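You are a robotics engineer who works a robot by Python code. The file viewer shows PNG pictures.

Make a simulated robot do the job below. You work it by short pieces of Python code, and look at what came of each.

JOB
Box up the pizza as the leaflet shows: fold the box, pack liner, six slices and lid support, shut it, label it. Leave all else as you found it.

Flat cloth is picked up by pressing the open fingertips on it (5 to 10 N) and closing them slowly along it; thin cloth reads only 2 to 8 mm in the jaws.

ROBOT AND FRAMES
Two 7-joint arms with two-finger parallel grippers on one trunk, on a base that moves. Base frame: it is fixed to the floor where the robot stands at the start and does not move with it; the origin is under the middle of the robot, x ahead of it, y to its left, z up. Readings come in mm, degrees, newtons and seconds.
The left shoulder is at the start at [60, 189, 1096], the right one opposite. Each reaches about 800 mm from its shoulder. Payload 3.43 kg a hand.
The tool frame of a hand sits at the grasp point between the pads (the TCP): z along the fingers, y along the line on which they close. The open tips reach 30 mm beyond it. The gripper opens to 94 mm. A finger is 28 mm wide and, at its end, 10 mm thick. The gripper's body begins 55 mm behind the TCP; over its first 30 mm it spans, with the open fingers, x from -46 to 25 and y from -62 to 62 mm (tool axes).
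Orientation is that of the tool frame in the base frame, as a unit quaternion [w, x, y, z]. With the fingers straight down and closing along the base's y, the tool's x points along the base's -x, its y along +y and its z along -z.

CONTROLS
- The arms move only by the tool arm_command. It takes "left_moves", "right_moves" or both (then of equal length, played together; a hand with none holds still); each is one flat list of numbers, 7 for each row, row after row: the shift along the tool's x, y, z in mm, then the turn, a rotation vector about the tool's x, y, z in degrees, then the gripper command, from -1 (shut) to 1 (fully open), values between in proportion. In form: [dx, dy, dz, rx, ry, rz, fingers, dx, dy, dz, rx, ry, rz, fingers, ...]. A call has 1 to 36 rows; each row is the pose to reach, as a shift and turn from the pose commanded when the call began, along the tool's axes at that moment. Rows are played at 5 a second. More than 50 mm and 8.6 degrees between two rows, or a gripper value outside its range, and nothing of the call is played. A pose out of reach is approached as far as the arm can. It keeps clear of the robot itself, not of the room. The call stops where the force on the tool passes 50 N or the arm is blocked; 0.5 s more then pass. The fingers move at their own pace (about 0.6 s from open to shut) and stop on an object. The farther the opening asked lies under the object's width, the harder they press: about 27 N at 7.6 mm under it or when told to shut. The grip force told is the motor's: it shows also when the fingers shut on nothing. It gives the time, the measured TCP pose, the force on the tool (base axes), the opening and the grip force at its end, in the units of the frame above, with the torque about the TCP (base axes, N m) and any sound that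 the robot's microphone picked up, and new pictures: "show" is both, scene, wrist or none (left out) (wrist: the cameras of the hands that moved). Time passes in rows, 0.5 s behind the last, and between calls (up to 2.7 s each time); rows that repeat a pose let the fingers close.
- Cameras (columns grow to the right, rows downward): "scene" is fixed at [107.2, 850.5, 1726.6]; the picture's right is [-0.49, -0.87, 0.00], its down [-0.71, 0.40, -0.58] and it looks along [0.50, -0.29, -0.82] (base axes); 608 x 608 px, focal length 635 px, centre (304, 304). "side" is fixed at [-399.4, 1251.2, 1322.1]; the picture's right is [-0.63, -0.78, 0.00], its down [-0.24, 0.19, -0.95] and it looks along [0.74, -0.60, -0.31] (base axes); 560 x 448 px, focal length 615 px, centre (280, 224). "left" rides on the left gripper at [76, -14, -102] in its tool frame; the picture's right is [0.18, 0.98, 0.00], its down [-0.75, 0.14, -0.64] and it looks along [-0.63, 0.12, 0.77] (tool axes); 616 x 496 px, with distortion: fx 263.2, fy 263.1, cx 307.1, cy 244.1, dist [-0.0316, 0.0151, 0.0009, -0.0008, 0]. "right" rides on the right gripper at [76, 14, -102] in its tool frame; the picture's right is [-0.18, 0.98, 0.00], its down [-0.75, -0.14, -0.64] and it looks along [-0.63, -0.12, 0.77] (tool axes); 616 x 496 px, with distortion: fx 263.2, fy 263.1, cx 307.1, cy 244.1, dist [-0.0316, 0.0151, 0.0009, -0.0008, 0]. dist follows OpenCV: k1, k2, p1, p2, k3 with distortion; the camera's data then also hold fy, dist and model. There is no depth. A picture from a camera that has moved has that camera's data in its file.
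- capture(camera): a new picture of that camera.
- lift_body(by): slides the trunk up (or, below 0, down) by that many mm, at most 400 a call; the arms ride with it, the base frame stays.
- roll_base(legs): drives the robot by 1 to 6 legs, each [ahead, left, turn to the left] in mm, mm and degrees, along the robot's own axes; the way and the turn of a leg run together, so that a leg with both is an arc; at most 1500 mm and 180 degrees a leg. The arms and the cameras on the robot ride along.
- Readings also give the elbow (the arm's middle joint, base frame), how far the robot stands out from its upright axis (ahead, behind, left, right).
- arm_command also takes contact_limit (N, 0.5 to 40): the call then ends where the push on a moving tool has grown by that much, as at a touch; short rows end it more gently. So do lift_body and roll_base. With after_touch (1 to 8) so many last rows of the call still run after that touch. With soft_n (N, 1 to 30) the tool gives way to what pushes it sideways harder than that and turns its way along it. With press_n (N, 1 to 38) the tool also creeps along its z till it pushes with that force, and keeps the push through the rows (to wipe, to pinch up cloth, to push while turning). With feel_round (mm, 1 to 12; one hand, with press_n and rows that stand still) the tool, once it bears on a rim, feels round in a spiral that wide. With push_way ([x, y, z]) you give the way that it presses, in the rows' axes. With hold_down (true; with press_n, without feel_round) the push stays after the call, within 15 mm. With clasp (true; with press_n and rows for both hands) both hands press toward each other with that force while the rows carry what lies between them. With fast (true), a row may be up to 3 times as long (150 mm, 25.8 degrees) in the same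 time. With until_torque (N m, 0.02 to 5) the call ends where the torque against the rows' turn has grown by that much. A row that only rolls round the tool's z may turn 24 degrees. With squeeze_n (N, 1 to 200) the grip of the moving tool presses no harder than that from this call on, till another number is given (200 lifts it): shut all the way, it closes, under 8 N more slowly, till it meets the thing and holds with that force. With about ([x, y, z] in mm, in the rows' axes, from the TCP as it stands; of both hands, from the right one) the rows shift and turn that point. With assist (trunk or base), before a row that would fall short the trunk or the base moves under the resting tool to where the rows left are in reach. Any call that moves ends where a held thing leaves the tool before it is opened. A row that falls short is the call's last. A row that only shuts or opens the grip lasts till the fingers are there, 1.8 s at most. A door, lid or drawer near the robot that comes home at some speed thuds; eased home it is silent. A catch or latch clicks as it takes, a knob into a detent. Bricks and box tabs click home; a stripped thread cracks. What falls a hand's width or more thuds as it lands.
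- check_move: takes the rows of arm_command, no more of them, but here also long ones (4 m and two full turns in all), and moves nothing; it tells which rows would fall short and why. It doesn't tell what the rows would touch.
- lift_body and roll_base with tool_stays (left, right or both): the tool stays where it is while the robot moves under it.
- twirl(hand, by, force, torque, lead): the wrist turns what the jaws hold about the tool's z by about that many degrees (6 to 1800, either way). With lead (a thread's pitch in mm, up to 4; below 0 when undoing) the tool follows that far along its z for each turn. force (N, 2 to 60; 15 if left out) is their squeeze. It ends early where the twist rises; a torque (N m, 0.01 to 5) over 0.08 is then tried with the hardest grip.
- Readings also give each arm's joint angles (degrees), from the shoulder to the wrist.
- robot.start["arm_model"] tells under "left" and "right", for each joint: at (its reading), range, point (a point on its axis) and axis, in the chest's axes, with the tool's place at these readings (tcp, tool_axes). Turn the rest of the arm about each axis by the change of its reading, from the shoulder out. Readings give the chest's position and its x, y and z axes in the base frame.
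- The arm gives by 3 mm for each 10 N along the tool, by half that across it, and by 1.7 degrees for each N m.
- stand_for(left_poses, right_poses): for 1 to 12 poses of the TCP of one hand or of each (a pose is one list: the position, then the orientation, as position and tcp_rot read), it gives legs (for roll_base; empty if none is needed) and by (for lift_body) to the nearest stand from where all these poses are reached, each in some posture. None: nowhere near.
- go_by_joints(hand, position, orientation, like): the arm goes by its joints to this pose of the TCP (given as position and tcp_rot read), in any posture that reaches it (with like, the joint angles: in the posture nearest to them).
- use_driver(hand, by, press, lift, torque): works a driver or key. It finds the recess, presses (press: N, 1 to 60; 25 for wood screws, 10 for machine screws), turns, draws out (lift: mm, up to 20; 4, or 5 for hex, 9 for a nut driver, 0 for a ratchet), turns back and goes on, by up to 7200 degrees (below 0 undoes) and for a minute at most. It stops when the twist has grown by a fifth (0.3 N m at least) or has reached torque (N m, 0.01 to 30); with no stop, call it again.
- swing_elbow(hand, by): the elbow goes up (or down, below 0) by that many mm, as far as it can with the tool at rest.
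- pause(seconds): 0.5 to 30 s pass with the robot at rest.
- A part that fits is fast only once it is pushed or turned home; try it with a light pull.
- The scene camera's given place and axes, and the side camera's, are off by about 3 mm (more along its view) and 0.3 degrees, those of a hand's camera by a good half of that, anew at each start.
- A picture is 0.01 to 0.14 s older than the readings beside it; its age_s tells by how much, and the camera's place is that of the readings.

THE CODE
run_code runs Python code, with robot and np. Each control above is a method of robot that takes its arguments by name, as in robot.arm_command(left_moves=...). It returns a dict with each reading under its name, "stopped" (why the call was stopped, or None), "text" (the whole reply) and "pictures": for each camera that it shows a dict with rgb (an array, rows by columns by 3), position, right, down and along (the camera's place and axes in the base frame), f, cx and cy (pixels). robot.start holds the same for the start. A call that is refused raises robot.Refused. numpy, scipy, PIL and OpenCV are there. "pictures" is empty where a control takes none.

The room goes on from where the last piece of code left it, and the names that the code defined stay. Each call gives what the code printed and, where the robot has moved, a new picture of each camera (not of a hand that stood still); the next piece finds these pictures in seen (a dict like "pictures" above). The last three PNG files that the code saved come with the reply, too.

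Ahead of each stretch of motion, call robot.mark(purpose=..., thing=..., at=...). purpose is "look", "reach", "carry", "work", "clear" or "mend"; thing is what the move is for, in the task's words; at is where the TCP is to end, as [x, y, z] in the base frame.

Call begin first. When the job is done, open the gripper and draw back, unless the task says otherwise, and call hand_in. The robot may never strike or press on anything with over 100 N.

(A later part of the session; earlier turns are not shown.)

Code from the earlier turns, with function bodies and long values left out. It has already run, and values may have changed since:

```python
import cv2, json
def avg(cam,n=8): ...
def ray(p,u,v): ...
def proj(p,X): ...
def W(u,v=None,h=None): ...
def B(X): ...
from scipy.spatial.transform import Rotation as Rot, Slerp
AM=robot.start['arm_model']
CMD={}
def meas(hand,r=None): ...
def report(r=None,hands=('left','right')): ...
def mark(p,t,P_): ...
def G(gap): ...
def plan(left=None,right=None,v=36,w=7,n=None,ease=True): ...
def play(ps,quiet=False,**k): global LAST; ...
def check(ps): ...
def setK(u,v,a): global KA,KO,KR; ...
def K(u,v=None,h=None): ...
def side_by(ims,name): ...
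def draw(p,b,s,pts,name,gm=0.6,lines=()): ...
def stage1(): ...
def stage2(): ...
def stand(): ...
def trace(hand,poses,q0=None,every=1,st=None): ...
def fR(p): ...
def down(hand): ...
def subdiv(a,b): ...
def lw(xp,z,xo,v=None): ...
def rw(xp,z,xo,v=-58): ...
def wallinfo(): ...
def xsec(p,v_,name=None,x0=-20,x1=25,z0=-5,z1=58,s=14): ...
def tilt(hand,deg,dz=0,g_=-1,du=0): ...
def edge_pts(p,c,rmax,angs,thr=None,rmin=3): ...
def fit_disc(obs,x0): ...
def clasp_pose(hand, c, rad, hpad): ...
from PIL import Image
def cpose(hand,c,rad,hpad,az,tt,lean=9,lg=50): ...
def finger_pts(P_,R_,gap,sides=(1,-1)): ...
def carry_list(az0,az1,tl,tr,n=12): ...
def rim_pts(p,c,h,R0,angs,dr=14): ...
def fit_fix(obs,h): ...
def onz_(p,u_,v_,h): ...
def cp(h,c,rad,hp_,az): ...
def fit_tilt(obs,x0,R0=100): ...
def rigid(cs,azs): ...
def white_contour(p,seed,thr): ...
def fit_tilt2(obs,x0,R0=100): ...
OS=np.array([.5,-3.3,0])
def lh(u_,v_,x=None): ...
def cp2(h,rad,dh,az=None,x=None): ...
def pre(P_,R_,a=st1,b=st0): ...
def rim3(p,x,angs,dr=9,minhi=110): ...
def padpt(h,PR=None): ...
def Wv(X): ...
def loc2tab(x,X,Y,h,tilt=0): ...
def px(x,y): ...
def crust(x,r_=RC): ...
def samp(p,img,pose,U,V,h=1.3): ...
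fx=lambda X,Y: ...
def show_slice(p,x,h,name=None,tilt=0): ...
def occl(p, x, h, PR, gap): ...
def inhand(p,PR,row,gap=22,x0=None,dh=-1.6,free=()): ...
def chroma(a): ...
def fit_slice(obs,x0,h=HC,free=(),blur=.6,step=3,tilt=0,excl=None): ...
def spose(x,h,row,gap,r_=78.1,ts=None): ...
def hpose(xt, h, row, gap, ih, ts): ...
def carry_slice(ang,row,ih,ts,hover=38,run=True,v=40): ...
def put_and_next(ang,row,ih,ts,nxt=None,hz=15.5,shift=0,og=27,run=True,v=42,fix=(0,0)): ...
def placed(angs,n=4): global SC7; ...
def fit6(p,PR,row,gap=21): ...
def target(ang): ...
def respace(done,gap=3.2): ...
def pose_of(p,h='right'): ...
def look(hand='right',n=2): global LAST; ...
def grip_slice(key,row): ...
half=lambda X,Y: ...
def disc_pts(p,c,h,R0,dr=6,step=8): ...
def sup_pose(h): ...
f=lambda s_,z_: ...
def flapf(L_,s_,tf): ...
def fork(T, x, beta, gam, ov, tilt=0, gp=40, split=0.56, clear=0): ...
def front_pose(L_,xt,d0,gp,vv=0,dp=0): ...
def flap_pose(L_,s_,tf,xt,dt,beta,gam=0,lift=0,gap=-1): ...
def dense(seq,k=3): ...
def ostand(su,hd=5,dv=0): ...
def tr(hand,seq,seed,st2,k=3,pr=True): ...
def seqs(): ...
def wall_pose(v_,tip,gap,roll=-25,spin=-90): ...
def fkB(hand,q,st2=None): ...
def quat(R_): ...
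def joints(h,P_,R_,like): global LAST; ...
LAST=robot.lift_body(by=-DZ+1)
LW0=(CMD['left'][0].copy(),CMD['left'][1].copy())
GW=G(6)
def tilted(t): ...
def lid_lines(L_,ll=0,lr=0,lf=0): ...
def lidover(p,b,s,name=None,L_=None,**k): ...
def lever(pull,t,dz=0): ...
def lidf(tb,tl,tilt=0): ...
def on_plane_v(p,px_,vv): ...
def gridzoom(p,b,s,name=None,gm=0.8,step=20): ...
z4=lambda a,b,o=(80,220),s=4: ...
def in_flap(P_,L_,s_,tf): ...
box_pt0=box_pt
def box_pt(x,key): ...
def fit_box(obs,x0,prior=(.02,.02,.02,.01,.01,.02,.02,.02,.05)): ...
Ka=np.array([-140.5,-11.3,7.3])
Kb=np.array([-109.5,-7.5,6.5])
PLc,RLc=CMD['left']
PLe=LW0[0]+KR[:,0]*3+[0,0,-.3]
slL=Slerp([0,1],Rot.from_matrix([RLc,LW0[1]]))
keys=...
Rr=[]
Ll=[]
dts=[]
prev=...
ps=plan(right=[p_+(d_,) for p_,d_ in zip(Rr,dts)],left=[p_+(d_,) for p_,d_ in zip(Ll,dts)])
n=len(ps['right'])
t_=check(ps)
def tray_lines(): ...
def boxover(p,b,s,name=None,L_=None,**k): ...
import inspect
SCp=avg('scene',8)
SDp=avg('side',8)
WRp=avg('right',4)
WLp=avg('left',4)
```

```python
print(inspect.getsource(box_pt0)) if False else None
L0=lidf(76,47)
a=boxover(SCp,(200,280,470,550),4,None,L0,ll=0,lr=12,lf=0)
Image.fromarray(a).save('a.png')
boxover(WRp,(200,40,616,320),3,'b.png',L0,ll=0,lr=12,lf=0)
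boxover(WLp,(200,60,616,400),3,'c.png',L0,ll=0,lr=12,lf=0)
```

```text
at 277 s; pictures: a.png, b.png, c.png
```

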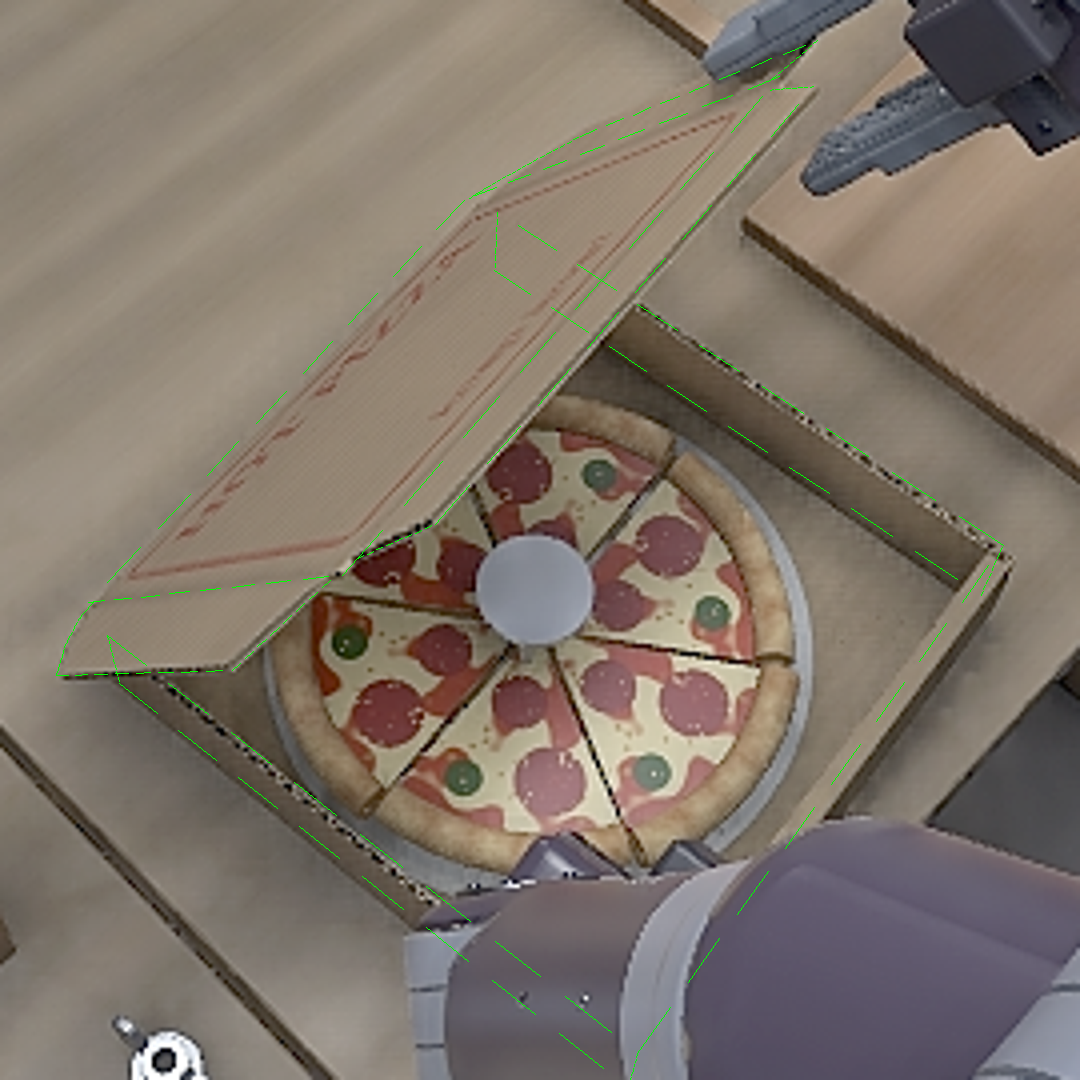

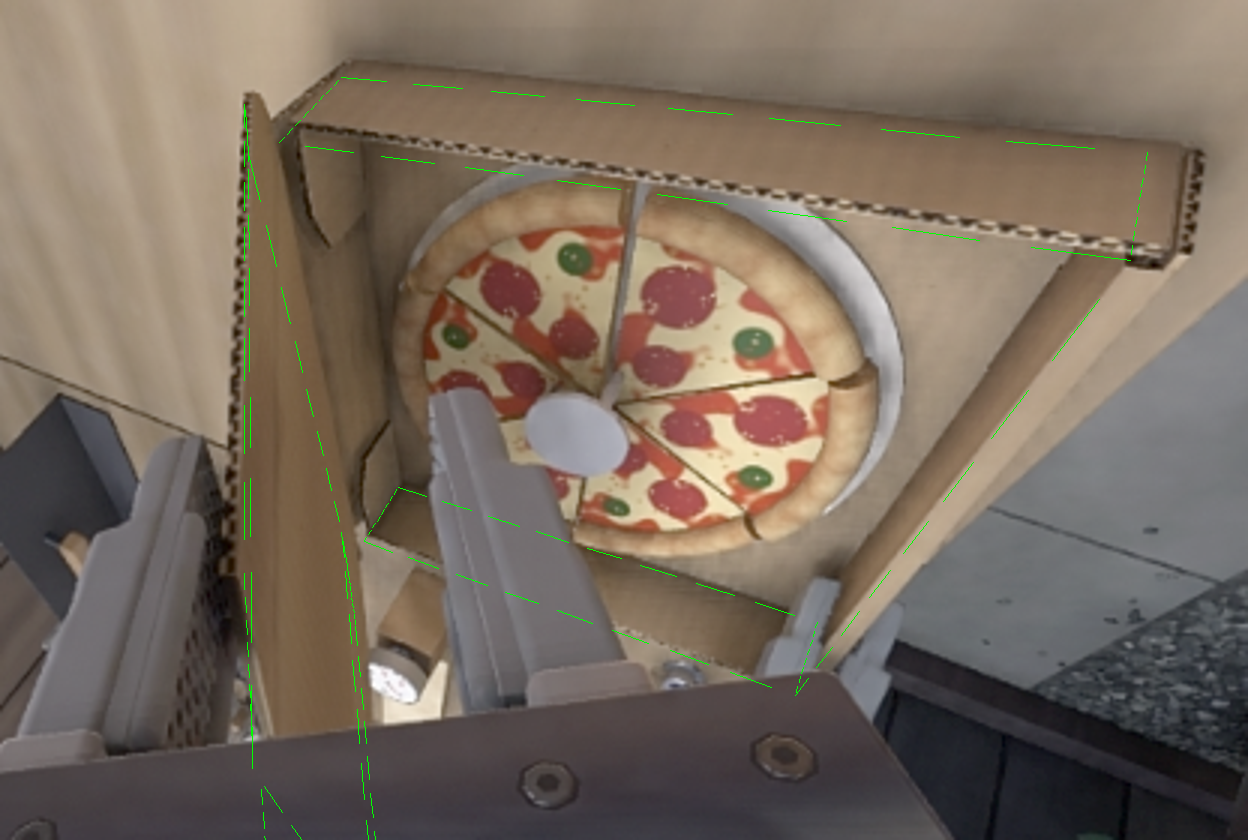

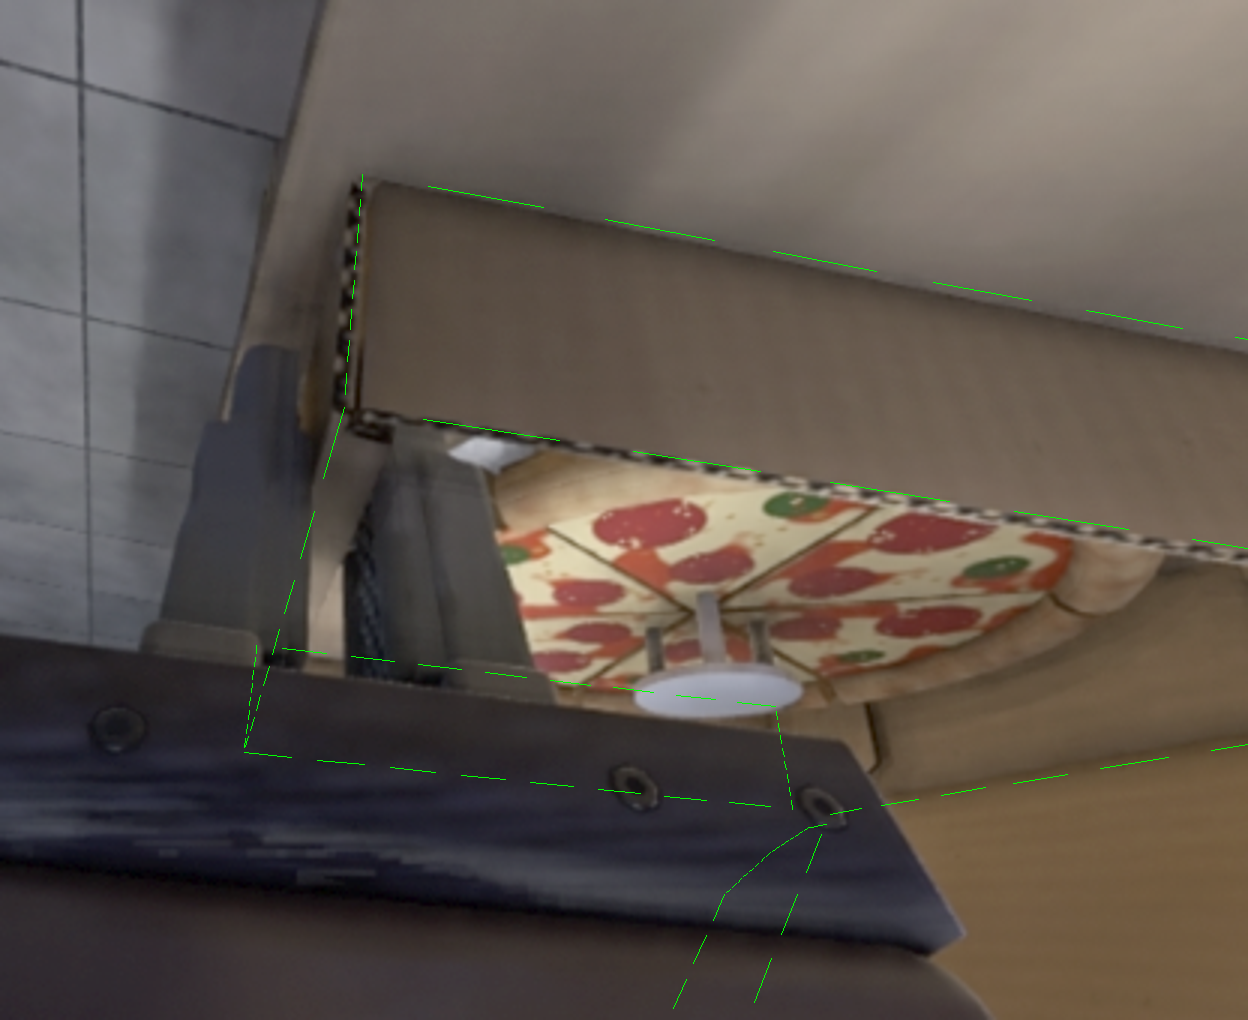

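```python
a=gridzoom(WRp,(265,45,345,135),7,None,0.7,10); b=gridzoom(WRp,(545,65,616,155),7,None,0.7,10)
side_by([a,b],'a.png')
a=gridzoom(WLp,(295,105,365,225),7,None,0.55,10); b=gridzoom(SCp,(410,390,470,470),10,None,0.7,10)
side_by([a,b],'b.png')
gridzoom(SDp,(160,130,380,350),5,'c.png',0.6,20)
```

```text
at 277 s; pictures: a.png, b.png, c.png
```

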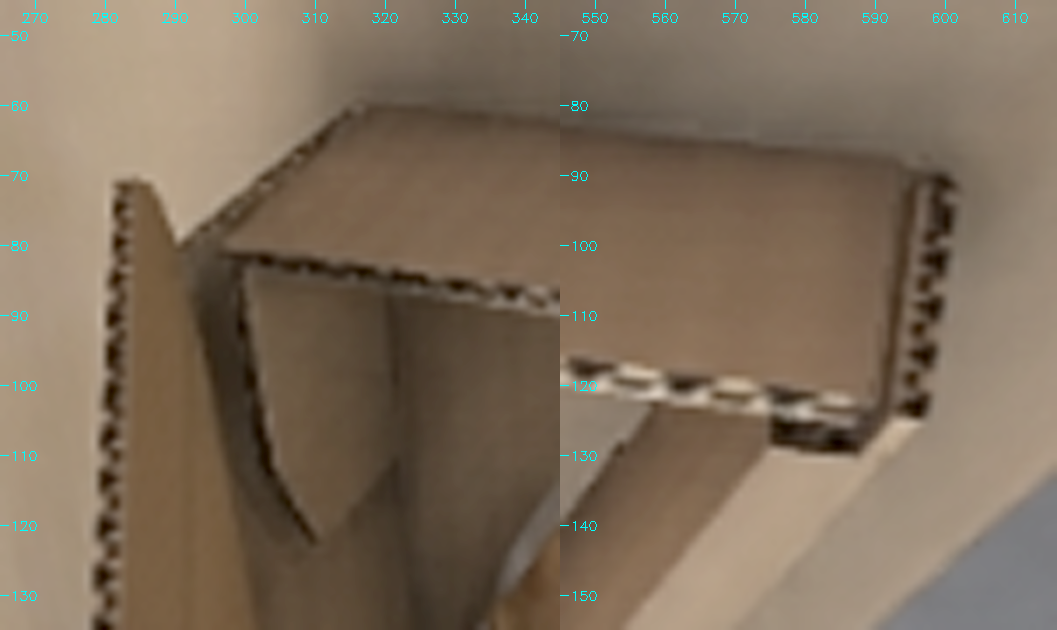

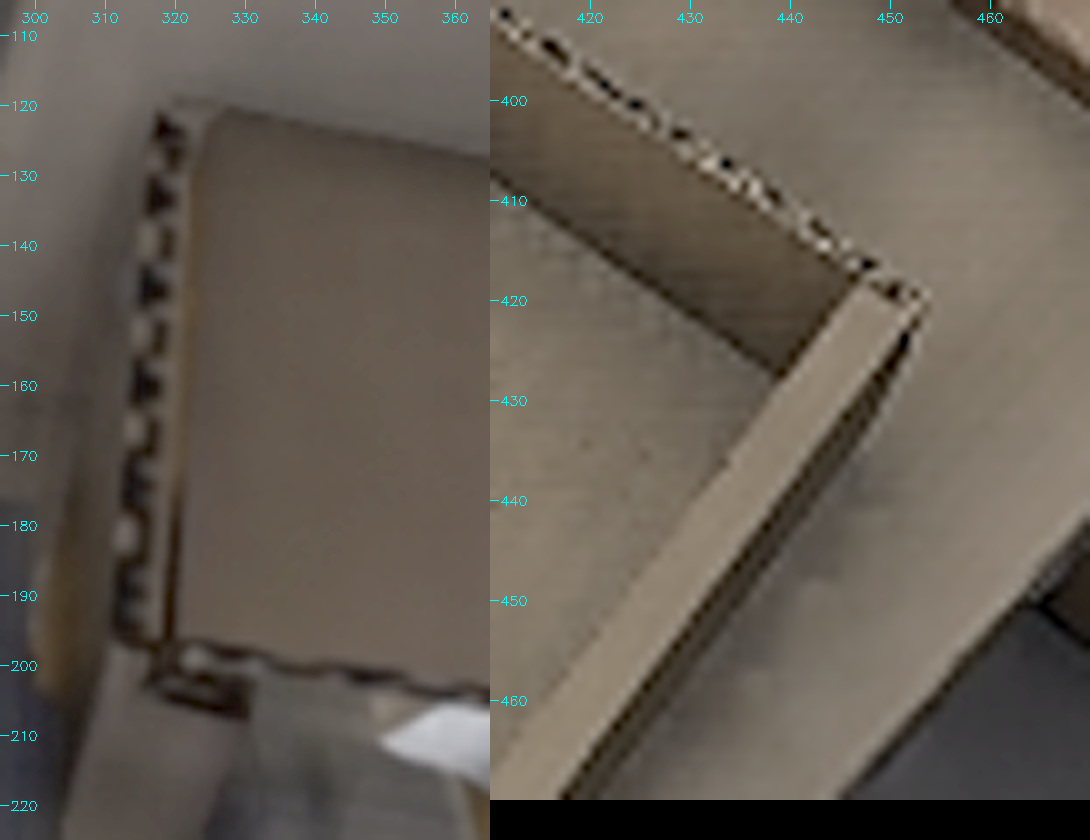

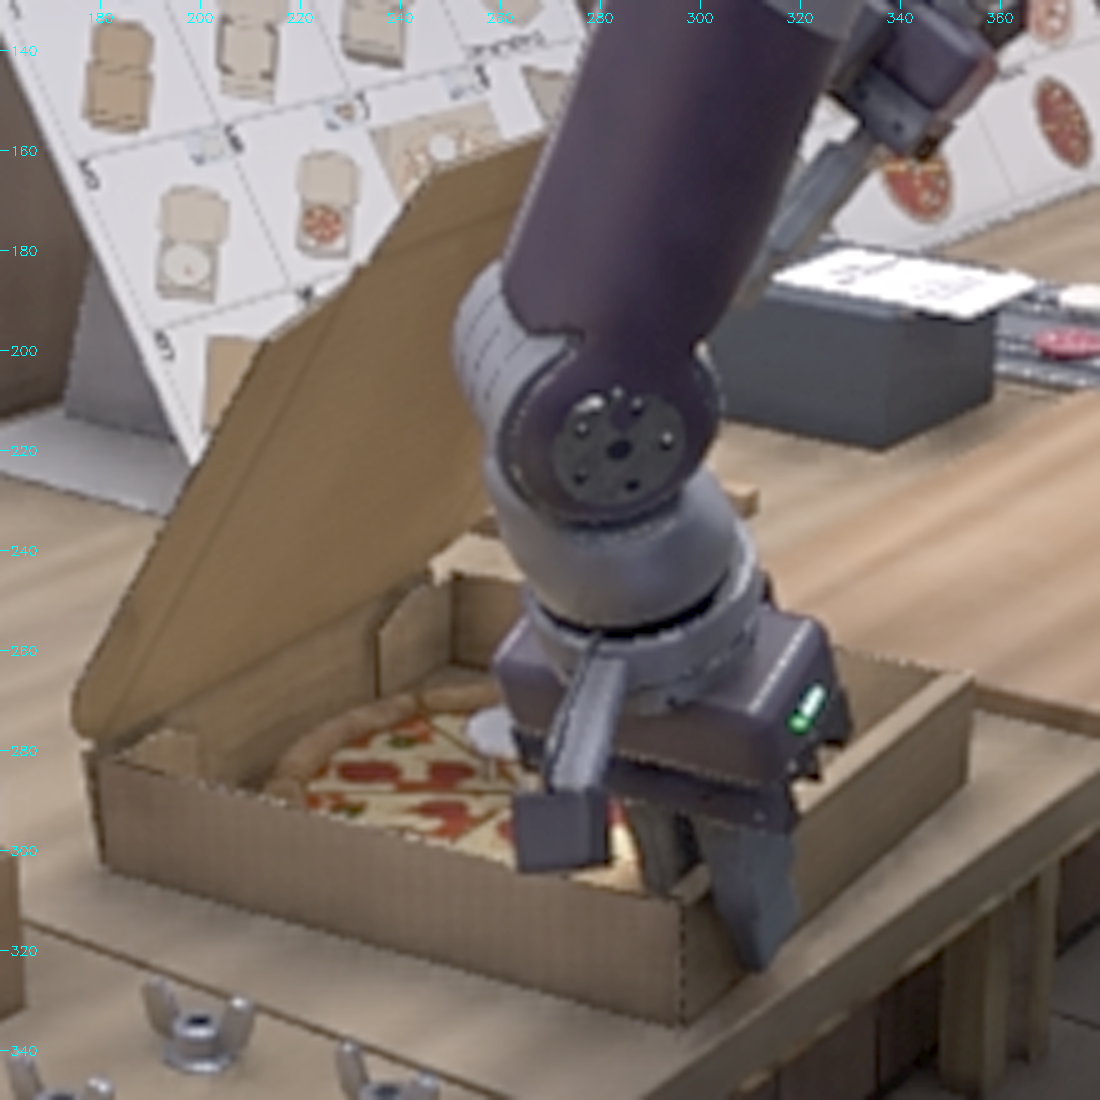

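```python
Z=np.zeros(3)
oR=[(('T',113.5,-112.5,0),(317.1,59.7)),(('T',113.5,-112.5,43.5),(296.7,80.4)),(('T',-114,-112.5,43.5),(590.4,122.1)),(('T',-118.5,-112.5,1),(601.7,90)),(('T',-118.5,-112.5,43),(597.3,124.3))]
oL=[(('T',-118.5,112.5,1),(317.1,120.7)),(('T',-118.5,112.5,43),(311,197.1))]
oS=[(('T',-118.5,-112.5,43),(454,419.7))]
oD=[(('T',-118.5,112.5,0),(296.4,335)),(('T',-118.5,-112.5,0),(353.4,286.6)),(('T',113.5,112.5,0),(181,303))]
for nm,obs in(('R',[(WRp,Z,1,oR)]),('D',[(SDp,Z,1,oD)]),('RL',[(WRp,Z,1,oR),(WLp,Z,.5,oL)]),('all',[(WRp,Z,1,oR),(WLp,Z,.5,oL),(SCp,OS,1,oS),(SDp,Z,.5,oD)])):
    print(nm); fit_box(obs,[-110,-8,6,76,47,0,12,0])
# free camera check on the right wrist
from scipy.optimize import least_squares
for k,q_ in oR: print(k, B(onz_(WRp,q_,W(np.array([0,0,k[3]]))[2])) if False else '')
for k,q_ in oR:
    o_,d_=ray(WRp,q_) if isinstance(ray(WRp,q_),tuple) else (WRp['position'],ray(WRp,q_))
    a_=B(o_); b_=B(np.array(o_)+np.array(d_)*100); t_=(k[3]-a_[2])/(b_[2]-a_[2]); print(k,(a_+(b_-a_)*t_).round(1), 'model',K(*k[1:]).round(1))
print('cam',B(WRp['position']),B(WLp['position']))
for k,q_ in oL:
    o_,d_=ray(WLp,q_) if isinstance(ray(WLp,q_),tuple) else (WLp['position'],ray(WLp,q_))
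    a_=B(o_); b_=B(np.array(o_)+np.array(d_)*100); t_=(k[3]-a_[2])/(b_[2]-a_[2]); print(k,(a_+(b_-a_)*t_).round(1), 'model',K(*k[1:]).round(1))
```

```text
R
box [-111.4  -12.     5.6   76.    47.     0.    12.     0. ] res [0.9 1.8 2.  1.4 1. ]
D
box [-102.4   -8.8    5.5   76.    47.     0.    12.     0. ] res [0.3 0.9 0.4]
RL
box [-110.   -12.7    4.9   76.    47.     0.    12.     0. ] res [2.9 2.2 2.8 0.5 1.3 1.7 2.2]
all
box [-109.7  -12.9    4.8   76.    47.     0.    12.     0. ] res [3.2 2.4 2.7 0.6 1.3 1.2 1.6 1.9 1.9 2.5 2.3]
('T', 113.5, -112.5, 0) 
('T', 113.5, -112.5, 43.5) 
('T', -114, -112.5, 43.5) 
('T', -118.5, -112.5, 1) 
('T', -118.5, -112.5, 43) 
Traceback (most recent call last):
  File "code160", line 12, in <module>
    o_,d_=ray(WRp,q_) if isinstance(ray(WRp,q_),tuple) else (WRp['position'],ray(WRp,q_))
                                    ~~~^^^^^^^^
TypeError: ray() missing 1 required positional argument: 'v'
at 277 s; pictures: none, as the robot has not moved
```

```python
oS2=oS+[(('l',202,35,0),(258,447.5)),(('l',42,35,0),(215.5,449.3)),(('F',35,91,0),(308,410.8)),(('F',35,-91,0),(404.5,302.5)),(('r',202,35,0),(403,290.8))]
oR2=oR+[(('r',42,35,0),(282.9,71.1)),(('r',202,35,0),(276,231.7))]
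oD2=oD+[(('F',35,91,0),(245,165.6)),(('l',202,35,0),(212,198.6)),(('l',42,35,0),(175,269))]
OD=np.array([-7.5,-3.5,0])
x=fit_box([(WRp,Z,1,oR2),(WLp,Z,.5,oL),(SCp,OS,1,oS2),(SDp,OD,.5,oD2)],[-110,-12,5,76,47,0,12,0])
x=fit_box([(WRp,Z,1,oR2),(WLp,Z,.5,oL),(SCp,OS,1,oS2)],[-110,-12,5,76,47,0,12,0])
setK(*x[:3]); L0=lidf(x[3],x[4]); 
P_,R_=meas('right'); print('tip',in_flap(P_+R_@[0,0,30],L0,-1,x[6]),'outer pad tip',in_flap(P_+R_@[0,20,30],L0,-1,x[6]),in_flap(P_+R_@[0,-20,30],L0,-1,x[6]))
o_,l_,f_,m_=flapf(L0,-1,x[6]); print((np.array([l_,f_,m_])@R_).round(2))
boxover(WRp,(200,40,616,320),3,'b.png',L0,ll=x[5],lr=x[6],lf=x[7])
```

```text
box [-111.2  -11.5    5.5   75.5   45.9    8.7   12.8   10.1] res [1.  1.9 2.8 0.5 1.3 2.7 0.9 4.1 5.2 1.9 1.2 1.7 0.4 0.6 2.3 0.3 0.3 0.4
 0.5 0.3 0.5]
box [-111.2  -11.5    5.5   75.5   45.9    8.1   12.7    9.6] res [1.  1.8 2.8 0.5 1.3 2.5 0.8 4.3 5.3 1.9 1.3 1.5 0.5 0.6 2.3]
tip [172.7  23.6  16.1] outer pad tip [172.1  28.3  35.6] [173.3  18.8  -3.3]
[[-0.3 -0.  -0.9]
 [ 0.9  0.2 -0.3]
 [-0.2  1.   0.1]]
at 277 s; pictures: b.png
```

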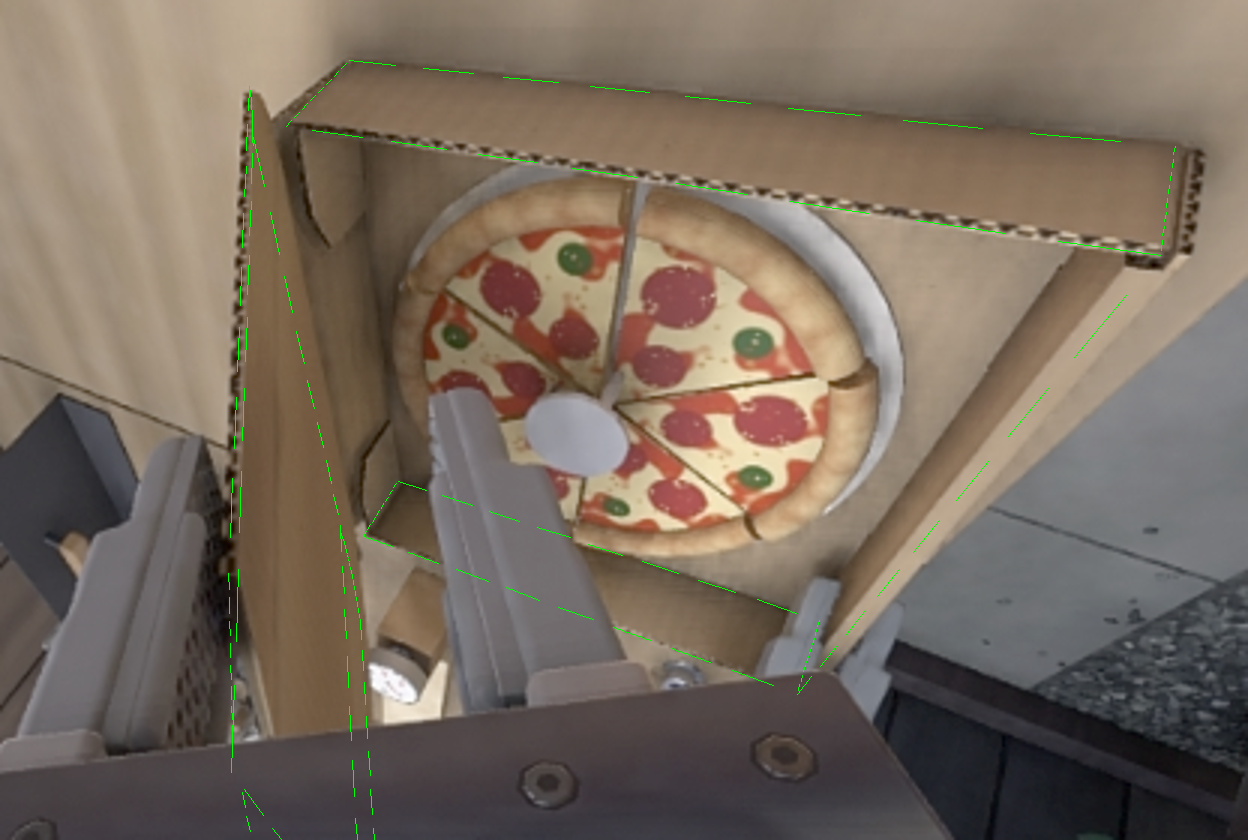

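```python
TB,TL=76.5,46.5
L1=lidf(TB,TL)
Pg,Rg,_=flap_pose(L1,-1,13,173,23,18)
print(Pg-CMD['right'][0], np.degrees(Rot.from_matrix(CMD['right'][1].T@Rg).as_rotvec()))
ps=plan(right=[(Pg,Rg,G(6),3),(Pg,Rg,-1,1)],n=4,ease=False)
for p_ in ps['right']: print(p_[0],p_[2])
print(check(ps)[:60])
mark('reach','right side flap of the lid',Pg)
r=play(ps,show='none') if False else play(ps)
SCp=avg('scene',6); WRp=avg('right',3)
boxover(WRp,(200,40,616,320),3,'b.png',L1,ll=8,lr=13,lf=10)
boxover(SCp,(200,280,470,550),4,'a.png',L1,ll=8,lr=13,lf=10)
```

```text
[ 6.2 -2.9  4.5] [ 4.3  0.5 13.1]
[ -90.6 -147.4  207.4] -0.3900709219858156
[ -88.4 -148.4  209. ] -0.6312056737588653
[ -87.6 -148.8  209.6] -0.8723404255319149
[ -87.6 -148.8  209.6] -1.0
every row is in reach
t 278.6 stopped: None ["right joints allow a turn about the tool's z of: [130.0, -230.0]", 'stops so far: 1, the hardest at 52 N']
  left tcp [-230.5   60.3   41.2] tip [-229.4   47.7   14. ] z [0.04, -0.42, -0.91] F [-0.2 -0.1  1.2] T [0.08, -0.08, -0.02] gap 13.2 grip 18.8 | cmd-meas [ 0.8 -0.5 -1.3] 0.2
  right tcp [ -87.2 -146.9  209.1] tip [ -70.9 -136.1  186.3] z [0.54, 0.36, -0.76] F [ 0.  -0.6 -0.5] T [-0.02, -0.01, 0.07] gap 6.4 grip 22.1 | cmd-meas [-0.4 -1.9  0.5] 0.3
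at 279 s; pictures: scene, right, side, b.png, a.png
```

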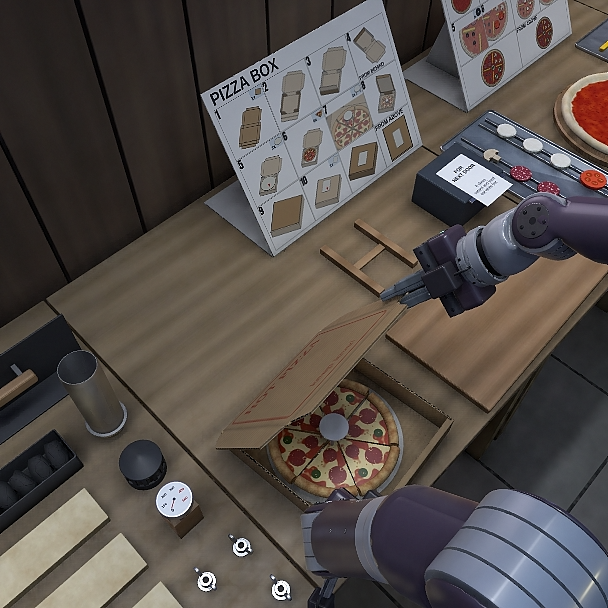

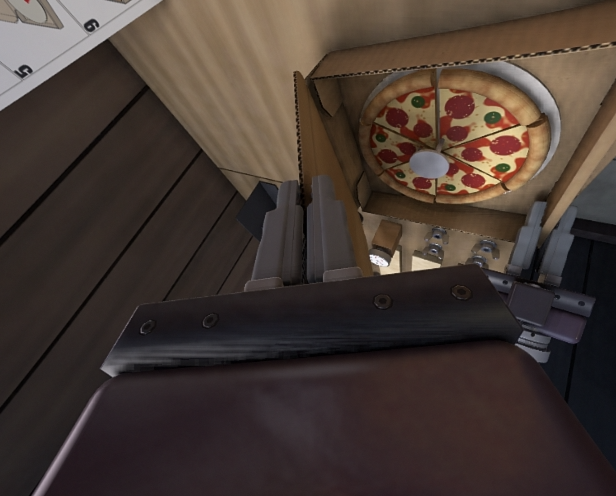

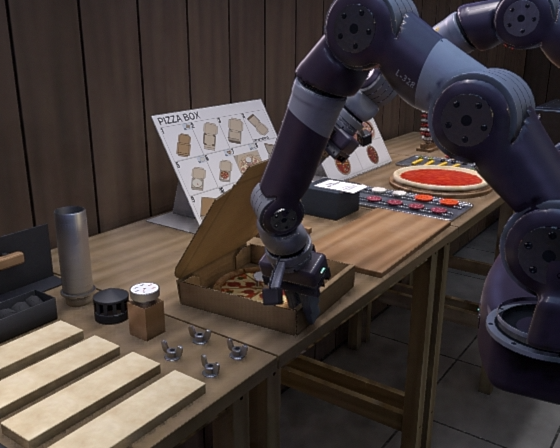

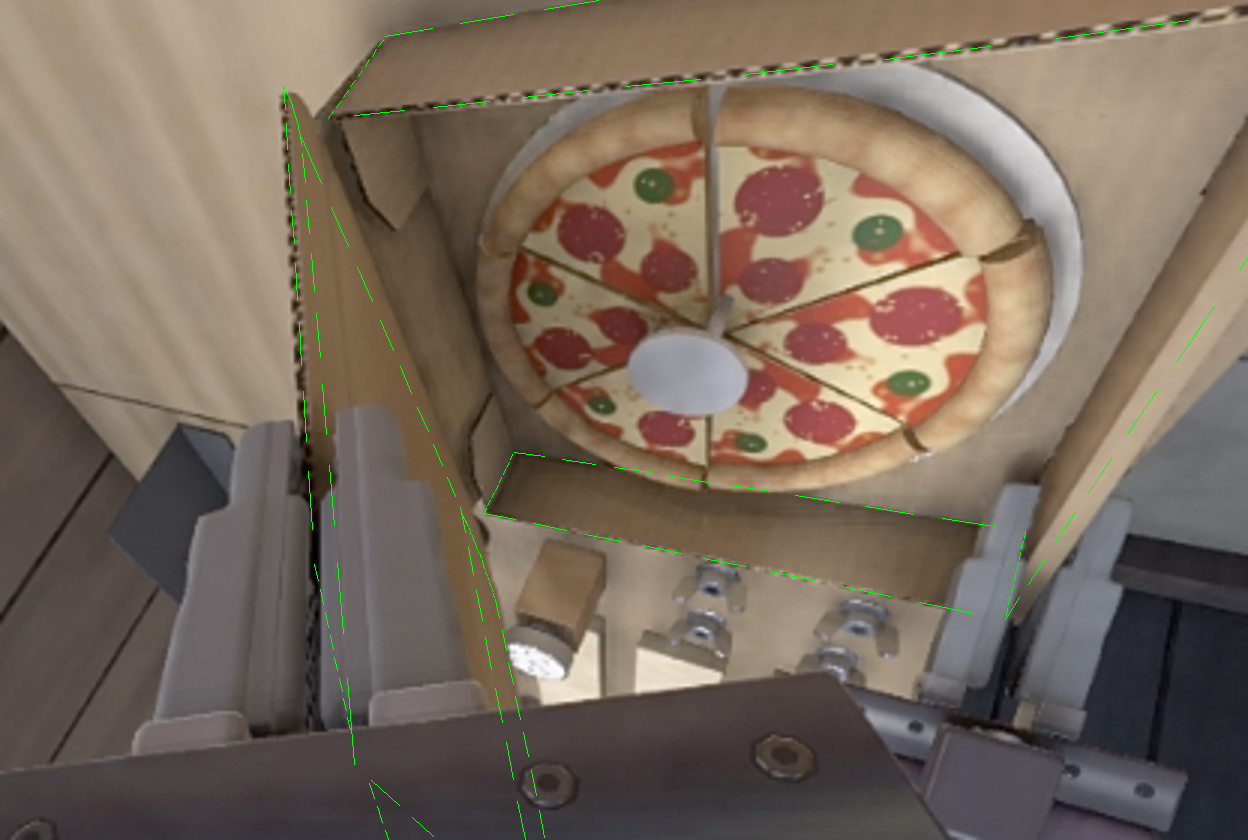

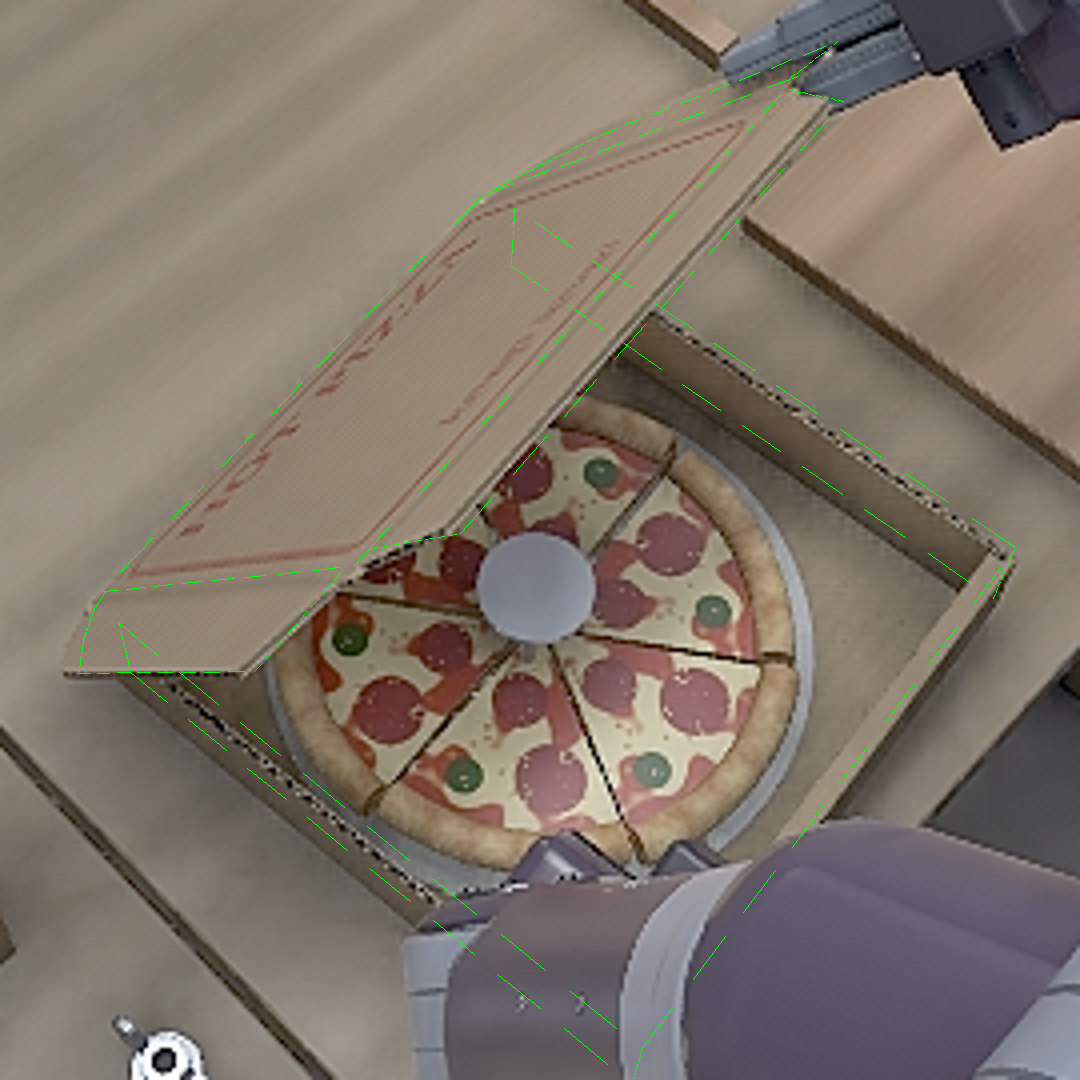

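```python
r=robot.capture(camera='right'); print(r['text'][:1500]); print([k for k in r])
WRp=avg('right',6); SDp=avg('side',6)
a=gridzoom(WRp,(260,150,380,300),7,None,0.6,20); b=gridzoom(SCp,(365,265,445,330),9,None,0.6,20)
side_by([a,b],'a.png')
```

```text
taken
['stopped', 'text', 'taken', 'pictures']
at 279 s; pictures: a.png
```

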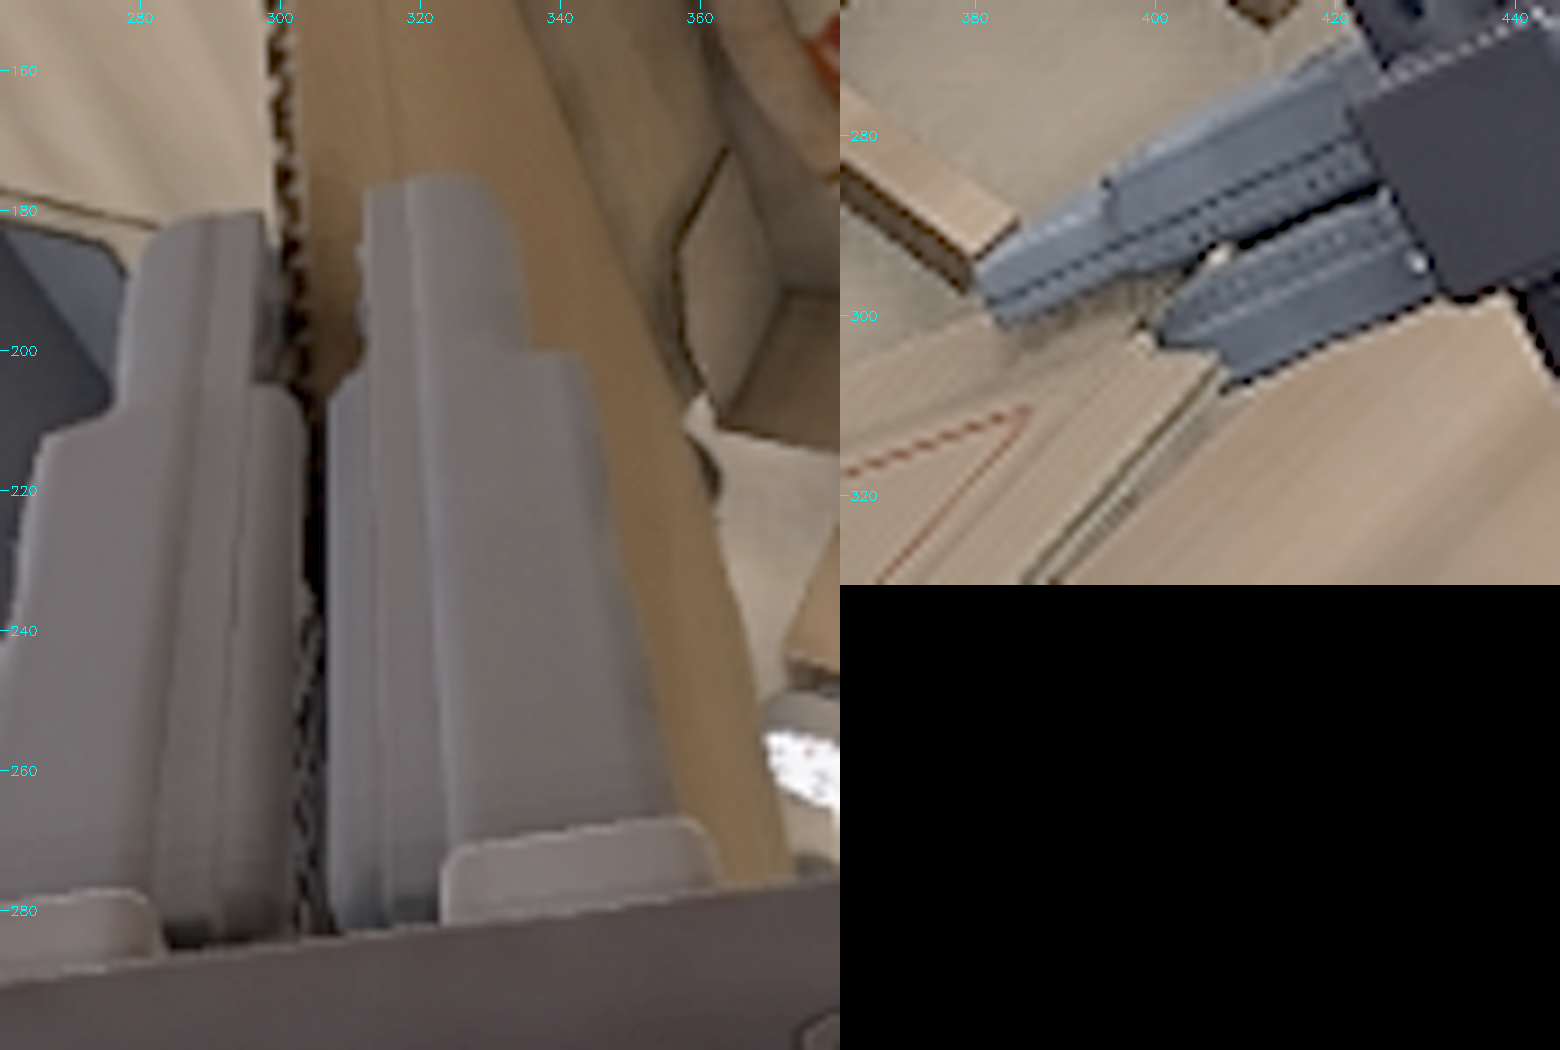

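```python
P_,R_=meas('right')
# finger geometry from the wrist picture, on the plane x=+14
def tool_pt(p,P_,R_,px,xx=14):
    o=np.array(p['position']); 
    f=lambda yz: proj(p,W(P_+R_@[xx,yz[0],yz[1]])[None])[0]-np.array(px)
    return least_squares(f,[0,10]).x.round(1)
PR=pose_of(WRp,'right')
for px in[(297.5,180.5),(280,186),(297,204),(303,208),(266,212),(312,177),(332,180),(312,201),(307,207),(343,201),(355,267)]: print(px,tool_pt(WRp,PR[0],PR[1],px))
print(stand())
SEQ=[(76.5,46.5,10),(77,48,40),(77.5,50,70),(78,52,100),(84,55,100),(88,58,98),(90,60,90)]
for bl in(22,30,33):
  for dz in(0,-60):
    st=(stand()[0],stand()[1]+dz); print('beta',bl,'dz',dz)
    o=tr('left',[flap_pose(lidf(a,b),1,c,165,22,bl) for a,b,c in SEQ],[1,19,15,97,-123,-29,33],st,pr=False); print('  L',o[0],o[3],o[-1])
for dz in(0,-60):
    st=(stand()[0],stand()[1]+dz)
    o=tr('right',[flap_pose(lidf(a,b),-1,c,173,23,18) for a,b,c in SEQ],LAST['right_joint angles'],st,pr=False); print('  R',o[0],o[3],o[-1])
print(AM['left']['range'])
```

```text
(297.5, 180.5) [-2.7 27. ]
(280, 186) [-12.1  24. ]
(297, 204) [-2.3  3. ]
(303, 208) [ 0.6 -1.3]
(266, 212) [-16.8   0.3]
(312, 177) [ 5.1 28.2]
(332, 180) [15.3 21. ]
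(312, 201) [4.8 3.5]
(307, 207) [ 2.4 -1. ]
(343, 201) [18.6 -0.7]
(355, 267) [ 18.2 -41.8]
((np.float64(-641.1621847871203), np.float64(-59.2621185190782), np.float64(8.18)), 1102.9)
beta 22 dz 0
  L (np.float64(0.0), [0, 18, 15, 101, -112, -25, 32]) (np.float64(0.0), [-24, 20, 15, 126, 33, -45, -5]) (np.float64(0.0), [-26, 45, 15, 136, 23, -97, 6])
beta 22 dz -60
  L (np.float64(0.0), [0, 12, 15, 96, -130, -31, 52]) (np.float64(0.0), [-24, 9, 15, 123, 42, -34, -17]) (np.float64(0.0), [-26, 31, 15, 140, 23, -87, 2])
beta 30 dz 0
  L (np.float64(0.0), [5, 20, 15, 101, -103, -35, 21]) (np.float64(0.0), [-26, 25, 15, 128, 31, -59, 0]) (np.float64(0.0), [-26, 53, 15, 133, 24, -109, 8])
beta 30 dz -60
  L (np.float64(0.0), [5, 14, 15, 96, -117, -39, 38]) (np.float64(0.0), [-26, 13, 15, 127, 36, -49, -8]) (np.float64(0.0), [-26, 39, 15, 138, 24, -101, 5])
beta 33 dz 0
  L (np.float64(0.0), [6, 22, 15, 100, -101, -39, 18]) (np.float64(0.0), [-26, 27, 15, 128, 31, -64, 2]) (np.float64(0.0), [-26, 56, 15, 131, 25, -113, 9])
beta 33 dz -60
  L (np.float64(0.0), [6, 15, 15, 95, -114, -42, 34]) (np.float64(0.0), [-26, 15, 15, 128, 35, -54, -6]) (np.float64(0.0), [-26, 42, 15, 137, 24, -106, 6])
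  R (np.float64(0.0), [6, 5, 29, 97, -123, -24, 43]) (np.float64(0.0), [-17, 14, 15, 130, 32, -39, -5]) (np.float64(0.0), [-19, 42, 15, 143, 21, -96, 7])
  R (np.float64(0.0), [6, 5, 19, 98, -138, -30, 60]) (np.float64(0.0), [-17, 3, 15, 127, 45, -28, -21]) (np.float64(0.0), [-19, 24, 17, 145, 21, -83, 2])
[[-129.0, 129.0], [-18.0, 155.0], [-26.0, 95.0], [2.0, 147.0], [-164.0, 164.0], [-115.0, 55.0], [-172.0, 172.0]]
at 279 s; pictures: none, as the robot has not moved
```

```python
def vpose(L_,al,r_,dp,gap,vv=30,off=0):
    o,Rl=L_; l_,y_,n_=Rl.T; a_,d_=np.radians(al),np.radians(dp)
    e=o+l_*222.5+y_*vv; pl=e+r_*(np.cos(a_)*l_+np.sin(a_)*n_)+(1.5+off)*(np.sin(a_)*l_-np.cos(a_)*n_)
    z=-l_*np.cos(d_)+n_*np.sin(d_); c=l_*np.sin(d_)+n_*np.cos(d_); R_=np.c_[-y_,np.cross(z,-y_),z]
    return (pl-c*gap/2-30*z,R_,G(gap))
def vsym(L_,al,r_=27,vv=30,sq=0):
    dp=(180-al)/2; gap=2*(r_*np.sin(np.radians(dp))+1.5*np.cos(np.radians(dp))); P_,R_,_=vpose(L_,al,r_,dp,gap,vv); return (P_,R_,G(max(0,gap-sq)))
def back(p_,d_,g_=None): return (p_[0]-p_[1][:,2]*d_,p_[1],p_[2] if g_ is None else g_)
LX,LD,LB=181.5,28,30
Le=lidf(90,60)
seqL=[wall_pose(66,62,G(27)),flap_pose(L1,1,8,LX,LD+40,LB,gap=G(30)),flap_pose(L1,1,8,LX,LD,LB,gap=G(30))]+[flap_pose(lidf(a,b),1,c,LX,LD,LB) for a,b,c in SEQ[1:]]
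seqR=[flap_pose(lidf(a,b),-1,c,173,23,18) for a,b,c in SEQ[1:]]
seqR2=[back(seqR[-1],45),vpose(Le,10,22,50,40,off=25),vpose(Le,45,27,47,40),vsym(Le,90),vsym(Le,135),vsym(Le,170),vsym(lidf(90,75),105),vpose(lidf(90,90),90,0,88,40)]
print(check({'left':seqL})); print(check({'right':seqR+seqR2}))
tr('left',seqL,LAST['left_joint angles'],stand()); tr('right',seqR+seqR2,LAST['right_joint angles'],stand());
Pl,Rl_=meas('left')
pts=[Pl+Rl_@[x_,y_,z_] for x_ in(-14,) for y_ in(-6.6,6.6,-16.6,16.6) for z_ in(30,8,0)]
a=draw(WRp,(490,185,600,295),7,pts,None,0.6)
pts=[P_+R_@[x_,y_,z_]+OS*-1 for x_ in(-14,) for y_ in(-3.2,-13.2) for z_ in(30,8,0)]
b=draw(SCp,(365,265,445,330),9,pts,None,0.6); side_by([a,b],'a.png')
```

```text
every row is in reach
every row is in reach
   0.0 [-7, 26, 15, 108, -135, -37, 57]
   0.0 [12, 19, 15, 100, -110, -41, 21]
   0.0 [6, 18, 15, 101, -108, -37, 24]
   0.0 [2, 15, 15, 122, -49, -36, -6]
   0.0 [-11, 17, 15, 133, -3, -51, -12]
   0.0 [-27, 22, 15, 131, 33, -59, 0]
   0.0 [-30, 34, 15, 136, 32, -82, 10]
   0.0 [-31, 46, 15, 136, 33, -100, 16]
   0.0 [-28, 53, 15, 136, 27, -112, 11]
   0.0 [2, 7, 21, 116, -52, -17, 2]
   0.0 [-6, 11, 15, 129, 2, -29, -16]
   0.0 [-17, 14, 15, 130, 32, -39, -5]
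   0.0 [-20, 23, 15, 138, 26, -63, 6]
   0.0 [-21, 34, 15, 141, 25, -83, 11]
   0.0 [-19, 42, 15, 143, 21, -96, 7]
   0.0 [-25, 35, 26, 145, 27, -101, 12]
   0.0 [-28, 24, 0, 96, -7, 52, -55]
   0.0 [-30, 16, 15, 97, -11, 42, -50]
   0.0 [-30, 18, 15, 98, -13, 37, -47]
   0.0 [-37, 15, 15, 115, -79, 23, 22]
   0.0 [-42, 19, 15, 124, -120, 41, 67]
   0.0 [-40, 21, 15, 121, -104, 25, 51]
   0.0 [-27, 32, 15, 94, -2, 38, -59]
at 279 s; pictures: scene, side, a.png
```

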